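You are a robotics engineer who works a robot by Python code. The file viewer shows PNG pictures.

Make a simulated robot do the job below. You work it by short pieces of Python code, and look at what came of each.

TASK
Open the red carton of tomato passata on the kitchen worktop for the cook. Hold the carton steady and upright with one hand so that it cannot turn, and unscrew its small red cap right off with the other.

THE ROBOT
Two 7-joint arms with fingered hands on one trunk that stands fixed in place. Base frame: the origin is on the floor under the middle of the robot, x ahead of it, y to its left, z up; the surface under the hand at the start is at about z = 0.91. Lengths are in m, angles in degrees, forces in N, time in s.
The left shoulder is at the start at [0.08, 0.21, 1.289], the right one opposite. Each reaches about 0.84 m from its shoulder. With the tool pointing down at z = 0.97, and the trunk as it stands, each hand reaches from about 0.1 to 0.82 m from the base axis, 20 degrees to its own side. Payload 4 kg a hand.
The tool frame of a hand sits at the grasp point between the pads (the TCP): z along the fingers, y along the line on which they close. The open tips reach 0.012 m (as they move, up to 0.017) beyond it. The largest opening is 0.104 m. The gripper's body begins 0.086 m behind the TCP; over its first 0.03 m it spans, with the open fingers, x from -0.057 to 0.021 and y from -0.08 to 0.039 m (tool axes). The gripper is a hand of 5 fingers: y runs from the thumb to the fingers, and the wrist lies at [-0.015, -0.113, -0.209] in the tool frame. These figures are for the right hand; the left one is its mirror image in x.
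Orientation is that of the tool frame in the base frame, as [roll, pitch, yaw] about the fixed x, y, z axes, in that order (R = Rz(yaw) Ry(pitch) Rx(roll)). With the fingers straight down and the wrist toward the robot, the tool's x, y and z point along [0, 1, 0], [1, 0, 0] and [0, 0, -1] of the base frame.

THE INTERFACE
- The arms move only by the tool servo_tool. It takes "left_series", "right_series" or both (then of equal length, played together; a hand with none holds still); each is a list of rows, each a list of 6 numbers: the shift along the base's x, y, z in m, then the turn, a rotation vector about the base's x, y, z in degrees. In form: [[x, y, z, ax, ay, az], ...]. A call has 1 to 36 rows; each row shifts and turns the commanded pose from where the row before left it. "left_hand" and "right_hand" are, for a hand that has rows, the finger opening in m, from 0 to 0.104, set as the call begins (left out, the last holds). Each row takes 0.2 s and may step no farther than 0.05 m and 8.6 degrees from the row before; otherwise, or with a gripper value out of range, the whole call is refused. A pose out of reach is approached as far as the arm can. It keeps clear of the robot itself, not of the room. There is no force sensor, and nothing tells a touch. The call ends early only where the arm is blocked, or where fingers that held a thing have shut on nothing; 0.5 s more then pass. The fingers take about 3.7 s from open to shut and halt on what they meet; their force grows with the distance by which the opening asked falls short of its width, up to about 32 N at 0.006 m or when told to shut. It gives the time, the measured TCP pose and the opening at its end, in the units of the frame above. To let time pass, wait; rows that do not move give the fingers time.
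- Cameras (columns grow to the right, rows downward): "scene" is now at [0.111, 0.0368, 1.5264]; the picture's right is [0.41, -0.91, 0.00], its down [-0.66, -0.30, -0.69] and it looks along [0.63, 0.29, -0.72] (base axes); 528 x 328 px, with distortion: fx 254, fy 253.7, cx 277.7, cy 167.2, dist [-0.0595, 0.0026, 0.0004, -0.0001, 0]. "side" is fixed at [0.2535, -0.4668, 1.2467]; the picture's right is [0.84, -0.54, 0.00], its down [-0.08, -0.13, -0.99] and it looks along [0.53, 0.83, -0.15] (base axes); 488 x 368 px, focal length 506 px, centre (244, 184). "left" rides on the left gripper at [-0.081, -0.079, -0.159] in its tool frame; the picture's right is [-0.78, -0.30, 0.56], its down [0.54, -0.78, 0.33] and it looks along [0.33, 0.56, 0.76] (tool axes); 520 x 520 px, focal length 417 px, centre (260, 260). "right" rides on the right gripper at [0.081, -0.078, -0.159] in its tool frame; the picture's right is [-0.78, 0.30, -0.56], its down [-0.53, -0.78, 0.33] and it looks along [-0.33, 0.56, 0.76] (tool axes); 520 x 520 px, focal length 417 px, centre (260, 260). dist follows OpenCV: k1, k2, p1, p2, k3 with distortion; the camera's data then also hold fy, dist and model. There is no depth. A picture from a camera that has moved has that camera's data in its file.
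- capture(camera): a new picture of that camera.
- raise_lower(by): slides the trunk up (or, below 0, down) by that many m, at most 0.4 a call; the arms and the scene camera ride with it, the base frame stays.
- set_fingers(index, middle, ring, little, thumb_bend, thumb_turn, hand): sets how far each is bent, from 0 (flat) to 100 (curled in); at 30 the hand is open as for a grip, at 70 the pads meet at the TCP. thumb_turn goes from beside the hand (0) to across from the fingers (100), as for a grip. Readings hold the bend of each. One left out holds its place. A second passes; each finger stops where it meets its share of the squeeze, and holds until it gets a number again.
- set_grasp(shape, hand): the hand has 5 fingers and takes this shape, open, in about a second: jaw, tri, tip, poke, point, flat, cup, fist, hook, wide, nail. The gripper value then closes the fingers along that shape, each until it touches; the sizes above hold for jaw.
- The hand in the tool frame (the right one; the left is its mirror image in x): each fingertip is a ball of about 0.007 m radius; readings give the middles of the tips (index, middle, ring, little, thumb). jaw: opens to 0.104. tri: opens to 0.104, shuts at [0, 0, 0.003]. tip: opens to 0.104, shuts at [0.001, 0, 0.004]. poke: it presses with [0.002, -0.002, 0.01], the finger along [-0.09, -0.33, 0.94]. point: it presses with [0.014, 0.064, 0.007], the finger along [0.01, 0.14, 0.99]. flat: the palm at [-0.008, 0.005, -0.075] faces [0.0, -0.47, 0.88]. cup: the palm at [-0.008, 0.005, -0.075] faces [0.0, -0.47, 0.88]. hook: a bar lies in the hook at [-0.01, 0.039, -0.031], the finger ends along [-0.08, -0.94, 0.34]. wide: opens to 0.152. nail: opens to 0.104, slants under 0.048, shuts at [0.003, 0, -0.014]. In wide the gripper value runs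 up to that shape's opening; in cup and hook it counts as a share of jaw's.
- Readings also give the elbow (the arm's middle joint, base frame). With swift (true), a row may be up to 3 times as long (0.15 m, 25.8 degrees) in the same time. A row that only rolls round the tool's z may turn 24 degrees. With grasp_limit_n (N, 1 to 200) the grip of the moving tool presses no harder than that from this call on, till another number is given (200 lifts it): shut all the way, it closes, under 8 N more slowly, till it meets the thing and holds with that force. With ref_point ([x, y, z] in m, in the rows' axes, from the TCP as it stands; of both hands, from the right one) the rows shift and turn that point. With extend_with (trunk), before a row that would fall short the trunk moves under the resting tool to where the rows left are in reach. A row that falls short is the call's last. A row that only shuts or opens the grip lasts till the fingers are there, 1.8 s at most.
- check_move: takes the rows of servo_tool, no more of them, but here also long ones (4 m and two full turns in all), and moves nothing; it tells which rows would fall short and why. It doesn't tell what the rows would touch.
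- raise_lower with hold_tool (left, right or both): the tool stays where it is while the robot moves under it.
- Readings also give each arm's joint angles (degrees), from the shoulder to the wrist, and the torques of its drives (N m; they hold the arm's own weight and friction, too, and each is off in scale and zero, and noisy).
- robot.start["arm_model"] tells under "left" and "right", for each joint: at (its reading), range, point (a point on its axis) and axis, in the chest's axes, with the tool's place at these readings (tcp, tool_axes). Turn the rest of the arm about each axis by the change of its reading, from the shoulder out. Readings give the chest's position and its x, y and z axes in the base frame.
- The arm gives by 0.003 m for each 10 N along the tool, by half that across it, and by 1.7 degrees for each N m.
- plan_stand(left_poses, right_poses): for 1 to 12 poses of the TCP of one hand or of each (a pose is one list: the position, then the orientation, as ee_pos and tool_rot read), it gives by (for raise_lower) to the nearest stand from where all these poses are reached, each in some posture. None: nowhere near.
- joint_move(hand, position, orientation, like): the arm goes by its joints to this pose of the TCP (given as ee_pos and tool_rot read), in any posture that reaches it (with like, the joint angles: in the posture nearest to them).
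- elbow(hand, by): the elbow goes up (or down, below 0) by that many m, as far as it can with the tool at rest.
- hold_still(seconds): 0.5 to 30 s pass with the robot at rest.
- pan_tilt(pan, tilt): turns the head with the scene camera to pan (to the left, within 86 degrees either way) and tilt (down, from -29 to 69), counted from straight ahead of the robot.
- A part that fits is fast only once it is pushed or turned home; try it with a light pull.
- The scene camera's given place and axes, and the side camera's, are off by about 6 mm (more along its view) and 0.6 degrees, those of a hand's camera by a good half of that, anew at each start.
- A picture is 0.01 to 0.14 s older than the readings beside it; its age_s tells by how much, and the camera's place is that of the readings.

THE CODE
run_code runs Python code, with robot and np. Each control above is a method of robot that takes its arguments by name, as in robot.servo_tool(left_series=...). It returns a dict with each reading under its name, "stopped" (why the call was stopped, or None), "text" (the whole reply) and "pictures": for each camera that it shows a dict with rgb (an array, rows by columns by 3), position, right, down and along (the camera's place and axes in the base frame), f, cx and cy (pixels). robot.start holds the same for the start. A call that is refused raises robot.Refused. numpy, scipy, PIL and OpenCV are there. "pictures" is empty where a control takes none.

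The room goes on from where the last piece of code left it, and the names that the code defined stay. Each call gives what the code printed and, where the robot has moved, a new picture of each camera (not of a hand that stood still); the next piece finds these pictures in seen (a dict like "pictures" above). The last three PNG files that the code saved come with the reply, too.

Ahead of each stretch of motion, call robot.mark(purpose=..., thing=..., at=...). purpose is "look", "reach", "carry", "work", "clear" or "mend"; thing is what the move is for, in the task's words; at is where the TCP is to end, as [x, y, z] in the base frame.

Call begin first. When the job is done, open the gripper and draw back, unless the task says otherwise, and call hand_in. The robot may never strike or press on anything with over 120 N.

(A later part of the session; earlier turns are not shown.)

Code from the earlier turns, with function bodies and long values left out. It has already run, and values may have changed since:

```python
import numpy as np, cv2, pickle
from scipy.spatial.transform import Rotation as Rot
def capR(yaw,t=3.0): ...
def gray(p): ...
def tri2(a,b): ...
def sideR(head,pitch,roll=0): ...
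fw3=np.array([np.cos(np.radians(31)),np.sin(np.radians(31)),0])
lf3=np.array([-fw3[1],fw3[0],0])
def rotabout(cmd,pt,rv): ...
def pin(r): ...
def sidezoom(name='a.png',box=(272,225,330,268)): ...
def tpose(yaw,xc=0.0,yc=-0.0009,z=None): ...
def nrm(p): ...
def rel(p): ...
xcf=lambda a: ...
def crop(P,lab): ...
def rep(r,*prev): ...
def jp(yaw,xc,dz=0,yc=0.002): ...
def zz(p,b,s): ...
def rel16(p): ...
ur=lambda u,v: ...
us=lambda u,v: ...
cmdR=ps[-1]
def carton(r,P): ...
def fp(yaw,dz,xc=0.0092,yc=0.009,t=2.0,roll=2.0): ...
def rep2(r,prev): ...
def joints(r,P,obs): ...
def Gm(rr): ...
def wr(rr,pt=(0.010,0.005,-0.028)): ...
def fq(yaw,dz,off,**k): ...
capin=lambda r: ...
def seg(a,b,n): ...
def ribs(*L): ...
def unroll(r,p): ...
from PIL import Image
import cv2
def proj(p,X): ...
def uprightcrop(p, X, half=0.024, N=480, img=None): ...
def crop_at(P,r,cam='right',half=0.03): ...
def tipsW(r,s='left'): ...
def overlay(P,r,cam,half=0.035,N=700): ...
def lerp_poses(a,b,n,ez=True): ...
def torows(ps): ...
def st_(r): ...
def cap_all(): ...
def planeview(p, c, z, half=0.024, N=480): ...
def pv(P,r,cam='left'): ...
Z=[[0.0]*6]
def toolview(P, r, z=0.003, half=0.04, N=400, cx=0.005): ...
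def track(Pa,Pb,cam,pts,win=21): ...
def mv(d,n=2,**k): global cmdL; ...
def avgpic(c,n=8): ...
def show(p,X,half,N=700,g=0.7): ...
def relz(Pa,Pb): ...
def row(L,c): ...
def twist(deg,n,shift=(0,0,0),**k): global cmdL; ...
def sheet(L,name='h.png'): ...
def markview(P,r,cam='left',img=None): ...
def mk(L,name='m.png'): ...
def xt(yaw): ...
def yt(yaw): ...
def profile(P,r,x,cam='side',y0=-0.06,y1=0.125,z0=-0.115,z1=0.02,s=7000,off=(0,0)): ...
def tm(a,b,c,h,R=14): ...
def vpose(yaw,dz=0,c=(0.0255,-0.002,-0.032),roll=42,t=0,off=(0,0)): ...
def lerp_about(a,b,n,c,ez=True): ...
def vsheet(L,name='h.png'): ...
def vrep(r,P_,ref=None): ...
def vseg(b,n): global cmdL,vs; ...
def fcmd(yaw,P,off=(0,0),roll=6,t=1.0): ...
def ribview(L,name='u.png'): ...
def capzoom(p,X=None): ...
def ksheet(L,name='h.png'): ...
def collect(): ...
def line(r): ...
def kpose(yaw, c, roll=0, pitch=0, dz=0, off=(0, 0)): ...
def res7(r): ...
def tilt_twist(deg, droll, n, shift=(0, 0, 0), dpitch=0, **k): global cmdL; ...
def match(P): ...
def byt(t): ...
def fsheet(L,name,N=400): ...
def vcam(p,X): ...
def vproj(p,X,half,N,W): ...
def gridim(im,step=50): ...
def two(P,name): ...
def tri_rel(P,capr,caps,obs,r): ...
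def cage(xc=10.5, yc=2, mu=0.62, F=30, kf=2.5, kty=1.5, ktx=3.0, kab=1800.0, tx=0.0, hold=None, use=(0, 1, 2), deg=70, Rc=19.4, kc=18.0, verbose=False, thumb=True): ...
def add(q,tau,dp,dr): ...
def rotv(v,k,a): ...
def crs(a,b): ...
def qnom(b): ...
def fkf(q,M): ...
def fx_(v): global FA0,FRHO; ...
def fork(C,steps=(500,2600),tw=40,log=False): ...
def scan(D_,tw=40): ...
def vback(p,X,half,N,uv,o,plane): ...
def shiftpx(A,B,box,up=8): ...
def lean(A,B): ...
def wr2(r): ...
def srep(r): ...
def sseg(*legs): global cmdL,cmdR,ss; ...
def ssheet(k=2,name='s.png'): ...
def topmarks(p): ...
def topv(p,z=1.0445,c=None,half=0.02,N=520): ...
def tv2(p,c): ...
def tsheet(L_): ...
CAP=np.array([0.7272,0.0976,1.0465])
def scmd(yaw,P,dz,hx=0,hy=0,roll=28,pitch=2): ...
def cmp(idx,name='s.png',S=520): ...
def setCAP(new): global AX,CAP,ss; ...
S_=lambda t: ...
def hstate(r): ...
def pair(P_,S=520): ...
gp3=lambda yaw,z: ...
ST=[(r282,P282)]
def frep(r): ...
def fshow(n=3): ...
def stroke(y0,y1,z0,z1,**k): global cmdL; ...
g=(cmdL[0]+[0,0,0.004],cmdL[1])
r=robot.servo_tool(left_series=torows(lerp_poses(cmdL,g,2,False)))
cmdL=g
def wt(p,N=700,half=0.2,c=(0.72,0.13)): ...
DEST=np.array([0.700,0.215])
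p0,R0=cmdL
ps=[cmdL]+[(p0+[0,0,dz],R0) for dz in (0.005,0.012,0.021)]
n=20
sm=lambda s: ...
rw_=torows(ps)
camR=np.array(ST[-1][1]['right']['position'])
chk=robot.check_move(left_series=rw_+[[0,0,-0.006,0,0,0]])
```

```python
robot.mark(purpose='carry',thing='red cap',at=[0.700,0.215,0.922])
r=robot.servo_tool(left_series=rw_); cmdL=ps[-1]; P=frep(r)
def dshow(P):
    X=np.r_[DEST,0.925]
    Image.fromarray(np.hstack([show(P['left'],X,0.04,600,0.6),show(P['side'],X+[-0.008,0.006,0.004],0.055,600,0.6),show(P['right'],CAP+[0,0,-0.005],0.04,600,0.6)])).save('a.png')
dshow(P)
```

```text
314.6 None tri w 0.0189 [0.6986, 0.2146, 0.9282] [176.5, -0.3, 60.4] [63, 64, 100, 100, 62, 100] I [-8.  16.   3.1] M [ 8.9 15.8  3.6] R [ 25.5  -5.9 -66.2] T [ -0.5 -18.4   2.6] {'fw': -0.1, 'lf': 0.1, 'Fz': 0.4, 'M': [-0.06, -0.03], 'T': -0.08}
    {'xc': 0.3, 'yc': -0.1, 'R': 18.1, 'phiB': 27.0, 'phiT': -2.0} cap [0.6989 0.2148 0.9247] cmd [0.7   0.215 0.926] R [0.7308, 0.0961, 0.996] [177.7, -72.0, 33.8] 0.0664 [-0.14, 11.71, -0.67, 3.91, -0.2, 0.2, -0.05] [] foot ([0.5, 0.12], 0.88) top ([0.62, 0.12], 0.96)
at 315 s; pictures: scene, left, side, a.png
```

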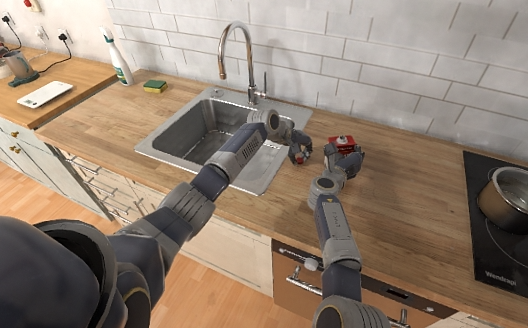

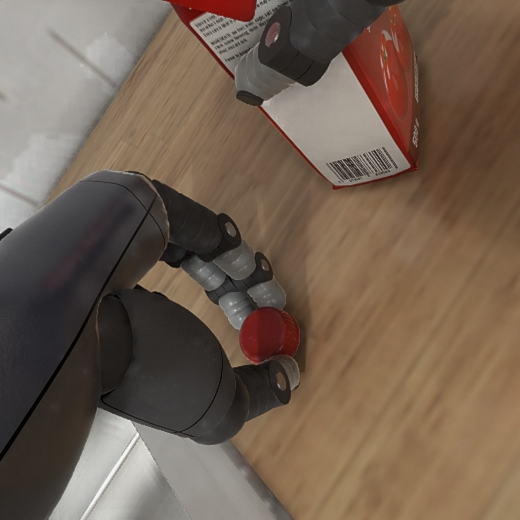

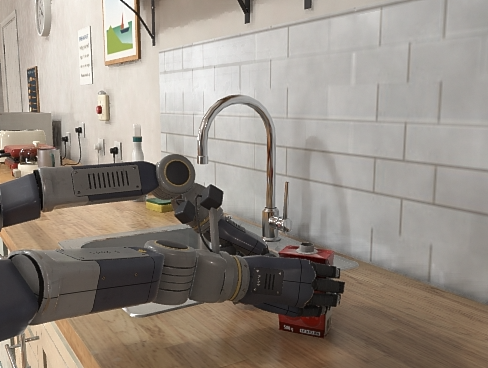

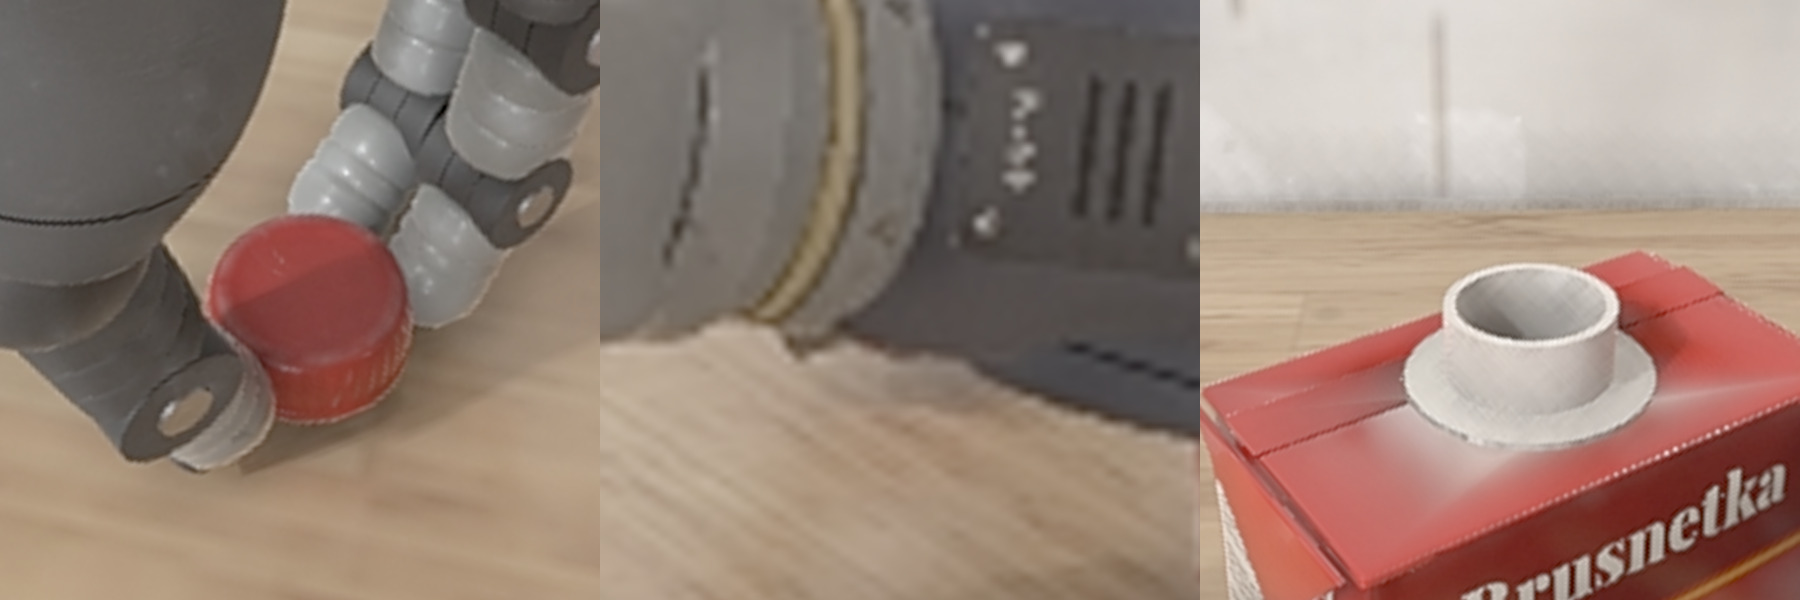

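```python
g=(cmdL[0]+[0,0,-0.0058],cmdL[1])
r=robot.servo_tool(left_series=torows(lerp_poses(cmdL,g,3,False))+Z*1); cmdL=g; P=frep(r); dshow(P); print(r['left_joint torques'],ST[-2][0]['left_joint torques'])
```

```text
315.6 None tri w 0.0189 [0.6991, 0.2156, 0.9236] [176.5, -0.2, 60.5] [63, 64, 100, 100, 62, 100] I [-8.  16.   3.1] M [ 8.9 15.8  3.6] R [ 25.5  -5.9 -66.2] T [ -0.1 -17.9   4. ] {'fw': 0.0, 'lf': -0.5, 'Fz': -3.4, 'M': [-0.08, -0.01], 'T': -0.05}
    {'xc': 0.3, 'yc': 0.2, 'R': 17.8, 'phiB': 28.0, 'phiT': -1.0} cap [0.6996 0.2157 0.9201] cmd [0.7    0.215  0.9202] R [0.7307, 0.0961, 0.996] [177.7, -72.0, 33.8] 0.0664 [-0.41, 11.79, -0.85, 4.15, -0.15, 0.21, -0.11] [] foot ([0.5, 0.12], 0.88) top ([0.62, 0.12], 0.96)
[0.14, 19.79, 2.12, 5.73, 0.55, 0.36, 0.0] [0.39, 21.2, 3.04, 7.34, 0.63, 0.67, -0.01]
at 316 s; pictures: scene, left, side, a.png
```

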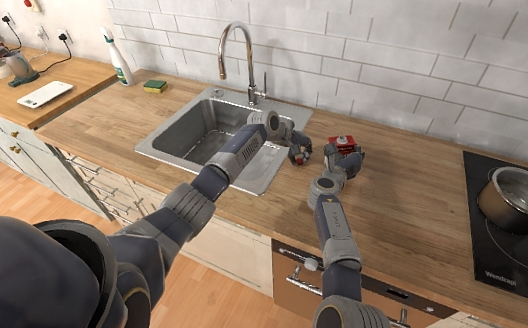

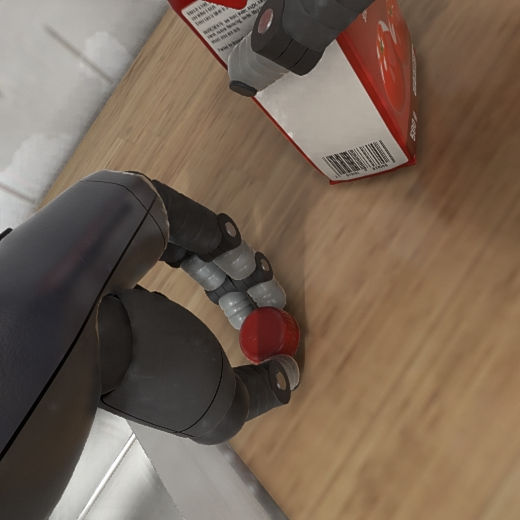

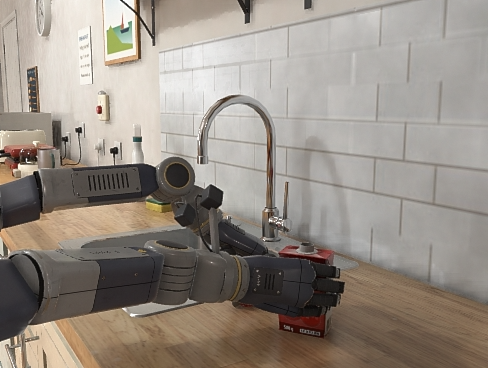

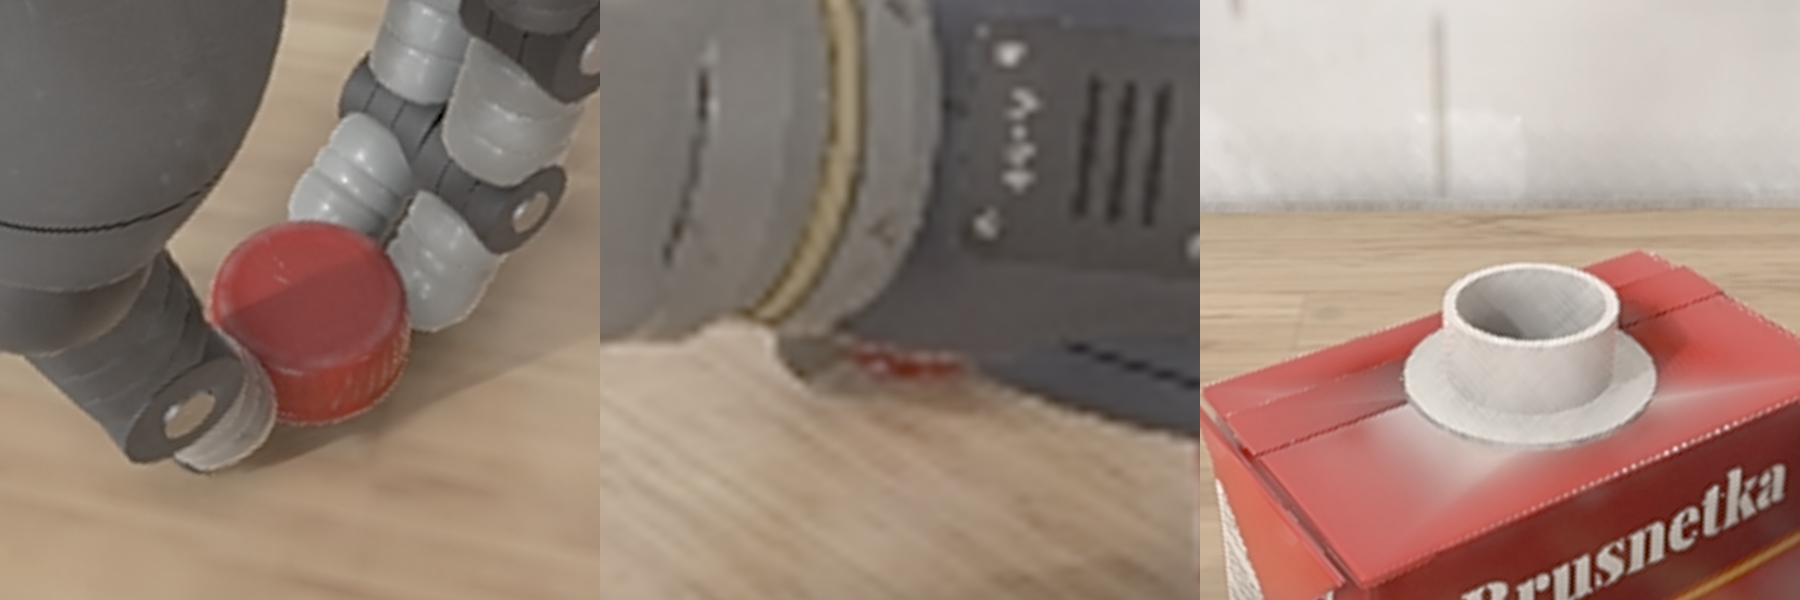

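```python
robot.mark(purpose='clear',thing='red cap',at=[0.56,0.30,1.14])
p0,R0=cmdL
ps=[cmdL]+[(p0+[0,0,dz],R0) for dz in (0.0,0.001,0.003,0.006,0.013,0.026)]
e_=(np.array([0.56,0.30,1.14]),capR(-20,3.0)); a_=ps[-1][0]; c_=a_+[0,0.005,0.12]
for s in np.linspace(0,1,10)[1:]:
    u=np.sin(s*np.pi/2)*0.6+0.4*s*s
    ps.append(((1-u)**2*a_+2*u*(1-u)*c_+u*u*e_[0],capR(-30+10*u,3.0)))
rw_=torows(ps); print(np.round([np.linalg.norm(x[:3]) for x in rw_],3))
r=robot.servo_tool(left_series=rw_,left_hand=0.046); cmdL=ps[-1]; P=frep(r)
X=np.r_[DEST,0.918]
Image.fromarray(np.hstack([show(P['left'],X,0.04,600,0.6),show(P['scene'],X,0.06,600,0.6),show(P['side'],np.r_[CAP[:2],0.975],0.09,600,0.6)])).save('a.png')
```

```text
[0.    0.001 0.002 0.003 0.007 0.013 0.026 0.027 0.028 0.029 0.03  0.032 0.032 0.032 0.032]
320.1 None tri w 0.0451 [0.5574, 0.2981, 1.1415] [176.4, -0.3, 70.4] [52, 52, 95, 96, 54, 100] I [-7.9 30.1  3.5] M [ 8.7 30.   4.8] R [ 24.8  -7.3 -55.2] T [  0.  -31.3   2.9] {'fw': -0.5, 'lf': -0.3, 'Fz': -0.5, 'M': [-0.03, 0.03], 'T': -0.06}
    {'xc': 0.2, 'yc': 0.1, 'R': 31.1, 'phiB': 15.0, 'phiT': 0.0} cap [0.5578 0.2982 1.138 ] cmd [0.56 0.3  1.14] R [0.7308, 0.0962, 0.996] [177.7, -72.0, 33.8] 0.0664 [-0.45, 11.29, -0.53, 4.62, -0.15, 0.1, -0.13] [] foot ([0.5, 0.12], 0.9) top ([0.38, 0.0], 0.94)
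Traceback (most recent call last):
  File "code253", line 11, in <module>
    Image.fromarray(np.hstack([show(P['left'],X,0.04,600,0.6),show(P['scene'],X,0.06,600,0.6),show(P['side'],np.r_[CAP[:2],0.975],0.09,600,0.6)])).save('a.png')
                                                                   ~^^^^^^^^^
KeyError: 'scene'
at 320 s; pictures: scene, left, side
```

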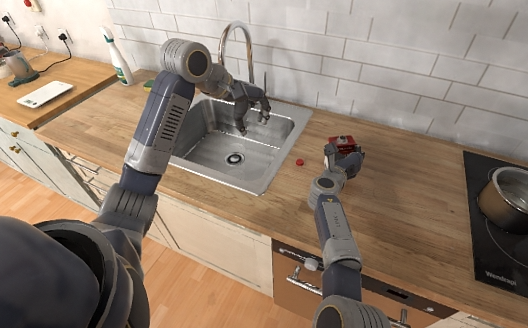

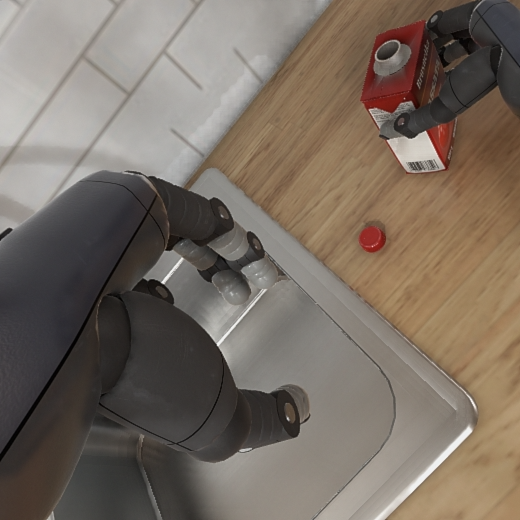

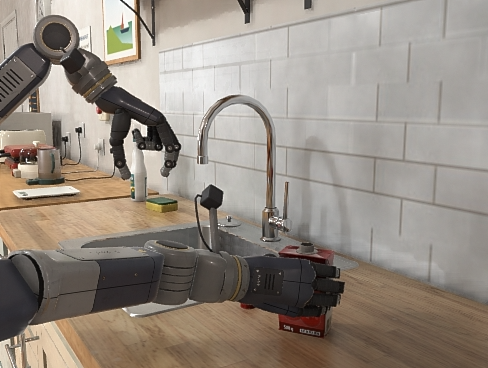

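```python
P320=P
p0,R0=cmdR; f3=np.array(fw3)
ps=[cmdR]*6+[(p0-f3*d+[0,0,h],R0) for d,h in ((0.003,0.0005),(0.01,0.002),(0.022,0.005),(0.038,0.009),(0.057,0.015))]
for k,(d,h,s_) in enumerate(((0.078,0.024,0.002),(0.10,0.036,0.007),(0.12,0.05,0.015),(0.137,0.064,0.025),(0.15,0.075,0.034),(0.156,0.08,0.038))):
    ps.append((p0-f3*d+[0,0,h]-np.array(lf3)*s_,Rot.from_euler('z',-2.0*(k+1),degrees=True).as_matrix()@R0))
rwR=torows(ps); print(ps[-1][0]); print(robot.check_move(right_series=rwR)['text'])
print(R0.round(2),f3)
```

```text
[ 0.6131 -0.0137  1.072 ]
every row is in reach
right fingertips at the last pose, as now bent (base frame): [[0.636, -0.052, 1.078], [0.631, -0.054, 1.062], [0.623, -0.057, 1.048], [0.606, -0.058, 1.038], [0.605, 0.026, 1.073]]
[[ 0.26  0.52  0.81]
 [ 0.16 -0.86  0.49]
 [ 0.95 -0.   -0.31]] [0.8572 0.515  0.    ]
at 320 s; pictures: scene, side
```

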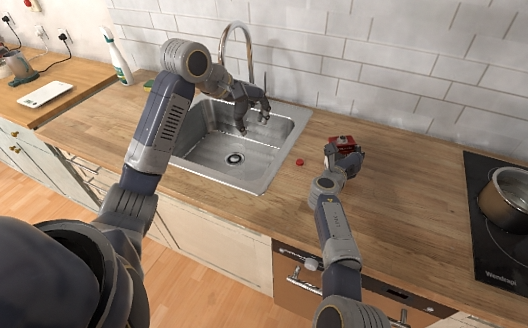

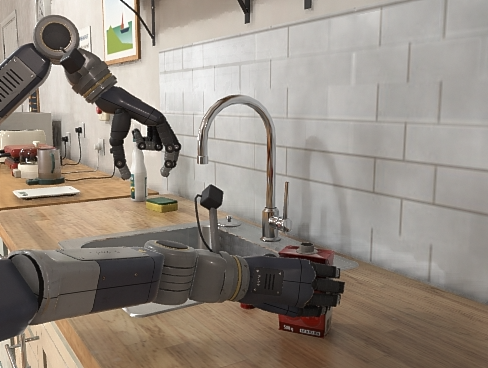

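```python
robot.mark(purpose='clear',thing='red carton of tomato passata',at=[float(v) for v in ps[-1][0]])
r=robot.servo_tool(right_series=Z*1,right_hand=0.104)
Q={c:avgpic(c,2) for c in ('side',)}; print(r['time'],r['stopped'],r['right_gripper_width'],r['right_fingertips']); lean(P320,Q)
sh_=shiftpx(P320['side'],Q['side'],(278,250,332,261))[0]
if r['right_gripper_width']>0.09 and max(map(abs,sh_))<4:
    r=robot.servo_tool(right_series=rwR[5:]); cmdR=ps[-1]; print(r['time'],r['stopped'],r['right_ee_pos'],r['right_tool_rot'],r['right_gripper_width'])
PF={c:avgpic(c,4) for c in ('right','side','left','scene')}; lean(P320,PF)
S0=robot.start['pictures']; Xc0=np.array([0.73,0.12,0.975])
Image.fromarray(np.vstack([np.hstack([show(S0['side'],Xc0,0.13,520,0.8),show(PF['side'],Xc0,0.13,520,0.8),show(PF['left'],Xc0+[0,0.02,0],0.12,520,0.7)]),np.hstack([show(S0['scene'],Xc0,0.15,520,0.8),show(PF['scene'],Xc0,0.15,520,0.8),show(PF['right'],Xc0,0.12,520,0.7)])])).save('a.png')
Image.fromarray(np.hstack([np.asarray(S0['side']['rgb'],np.uint8),np.asarray(PF['side']['rgb']).astype(np.uint8)])).save('b.png')
Image.fromarray(np.hstack([np.asarray(S0['scene']['rgb'],np.uint8),np.asarray(PF['scene']['rgb']).astype(np.uint8)])).save('m.png')
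```

```text
321.7 None 0.0969 [[0.0062, 0.057, 0.0032], [-0.0114, 0.0598, 0.0048], [-0.0279, 0.0602, 0.0001], [-0.0432, 0.0566, -0.0186], [0.0007, -0.0592, 0.0019]]
foot ([0.0, 0.0], 1.0) top ([0.0, 0.12], 0.95)
325.8 None [0.6159, -0.0147, 1.0756] [178.3, -72.0, 21.6] 0.0964
foot ([0.0, 0.0], 0.97) top ([-3.12, -4.5], 0.16)
at 334 s; pictures: scene, right, side, a.png, b.png, m.png
```

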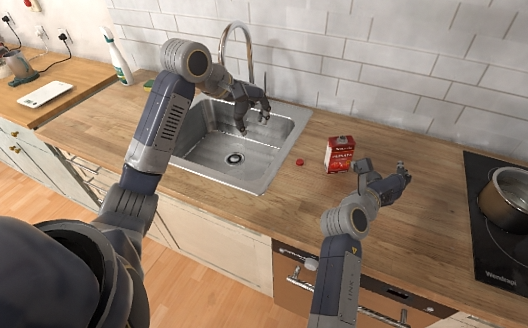

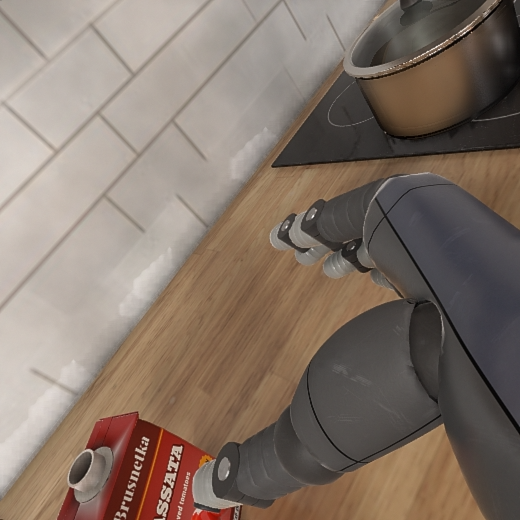

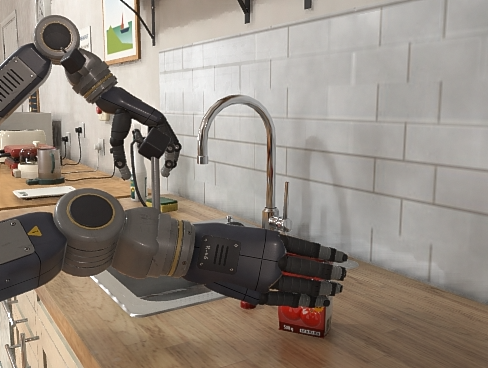

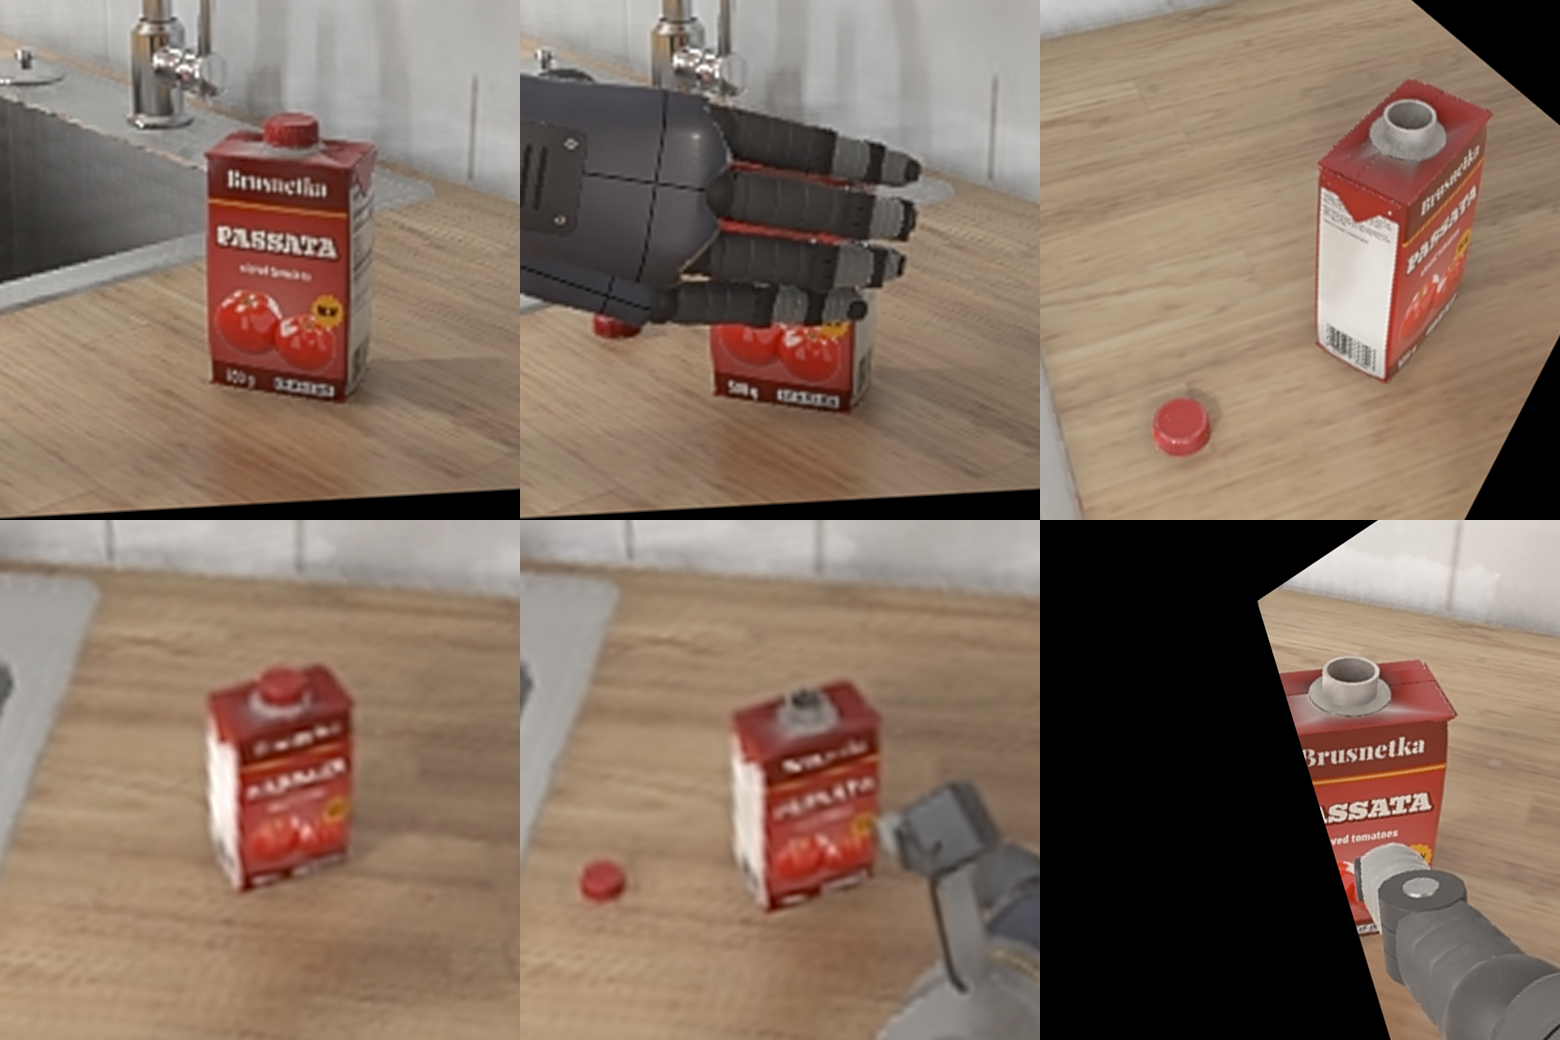

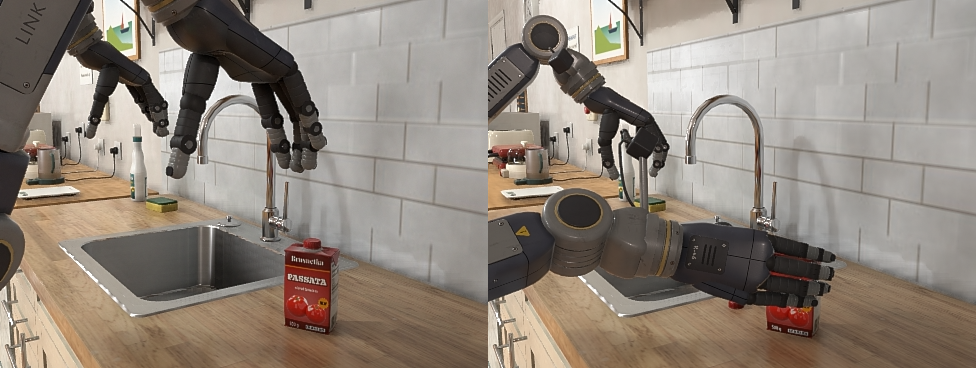

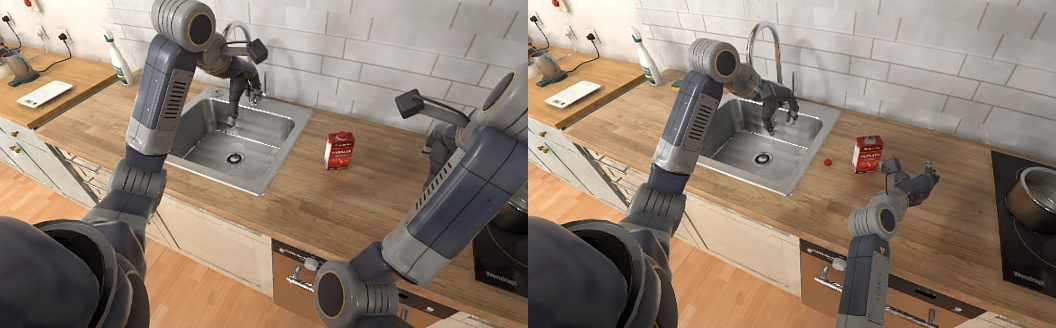

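Request:
hand_in()

```text
Handed in.
```

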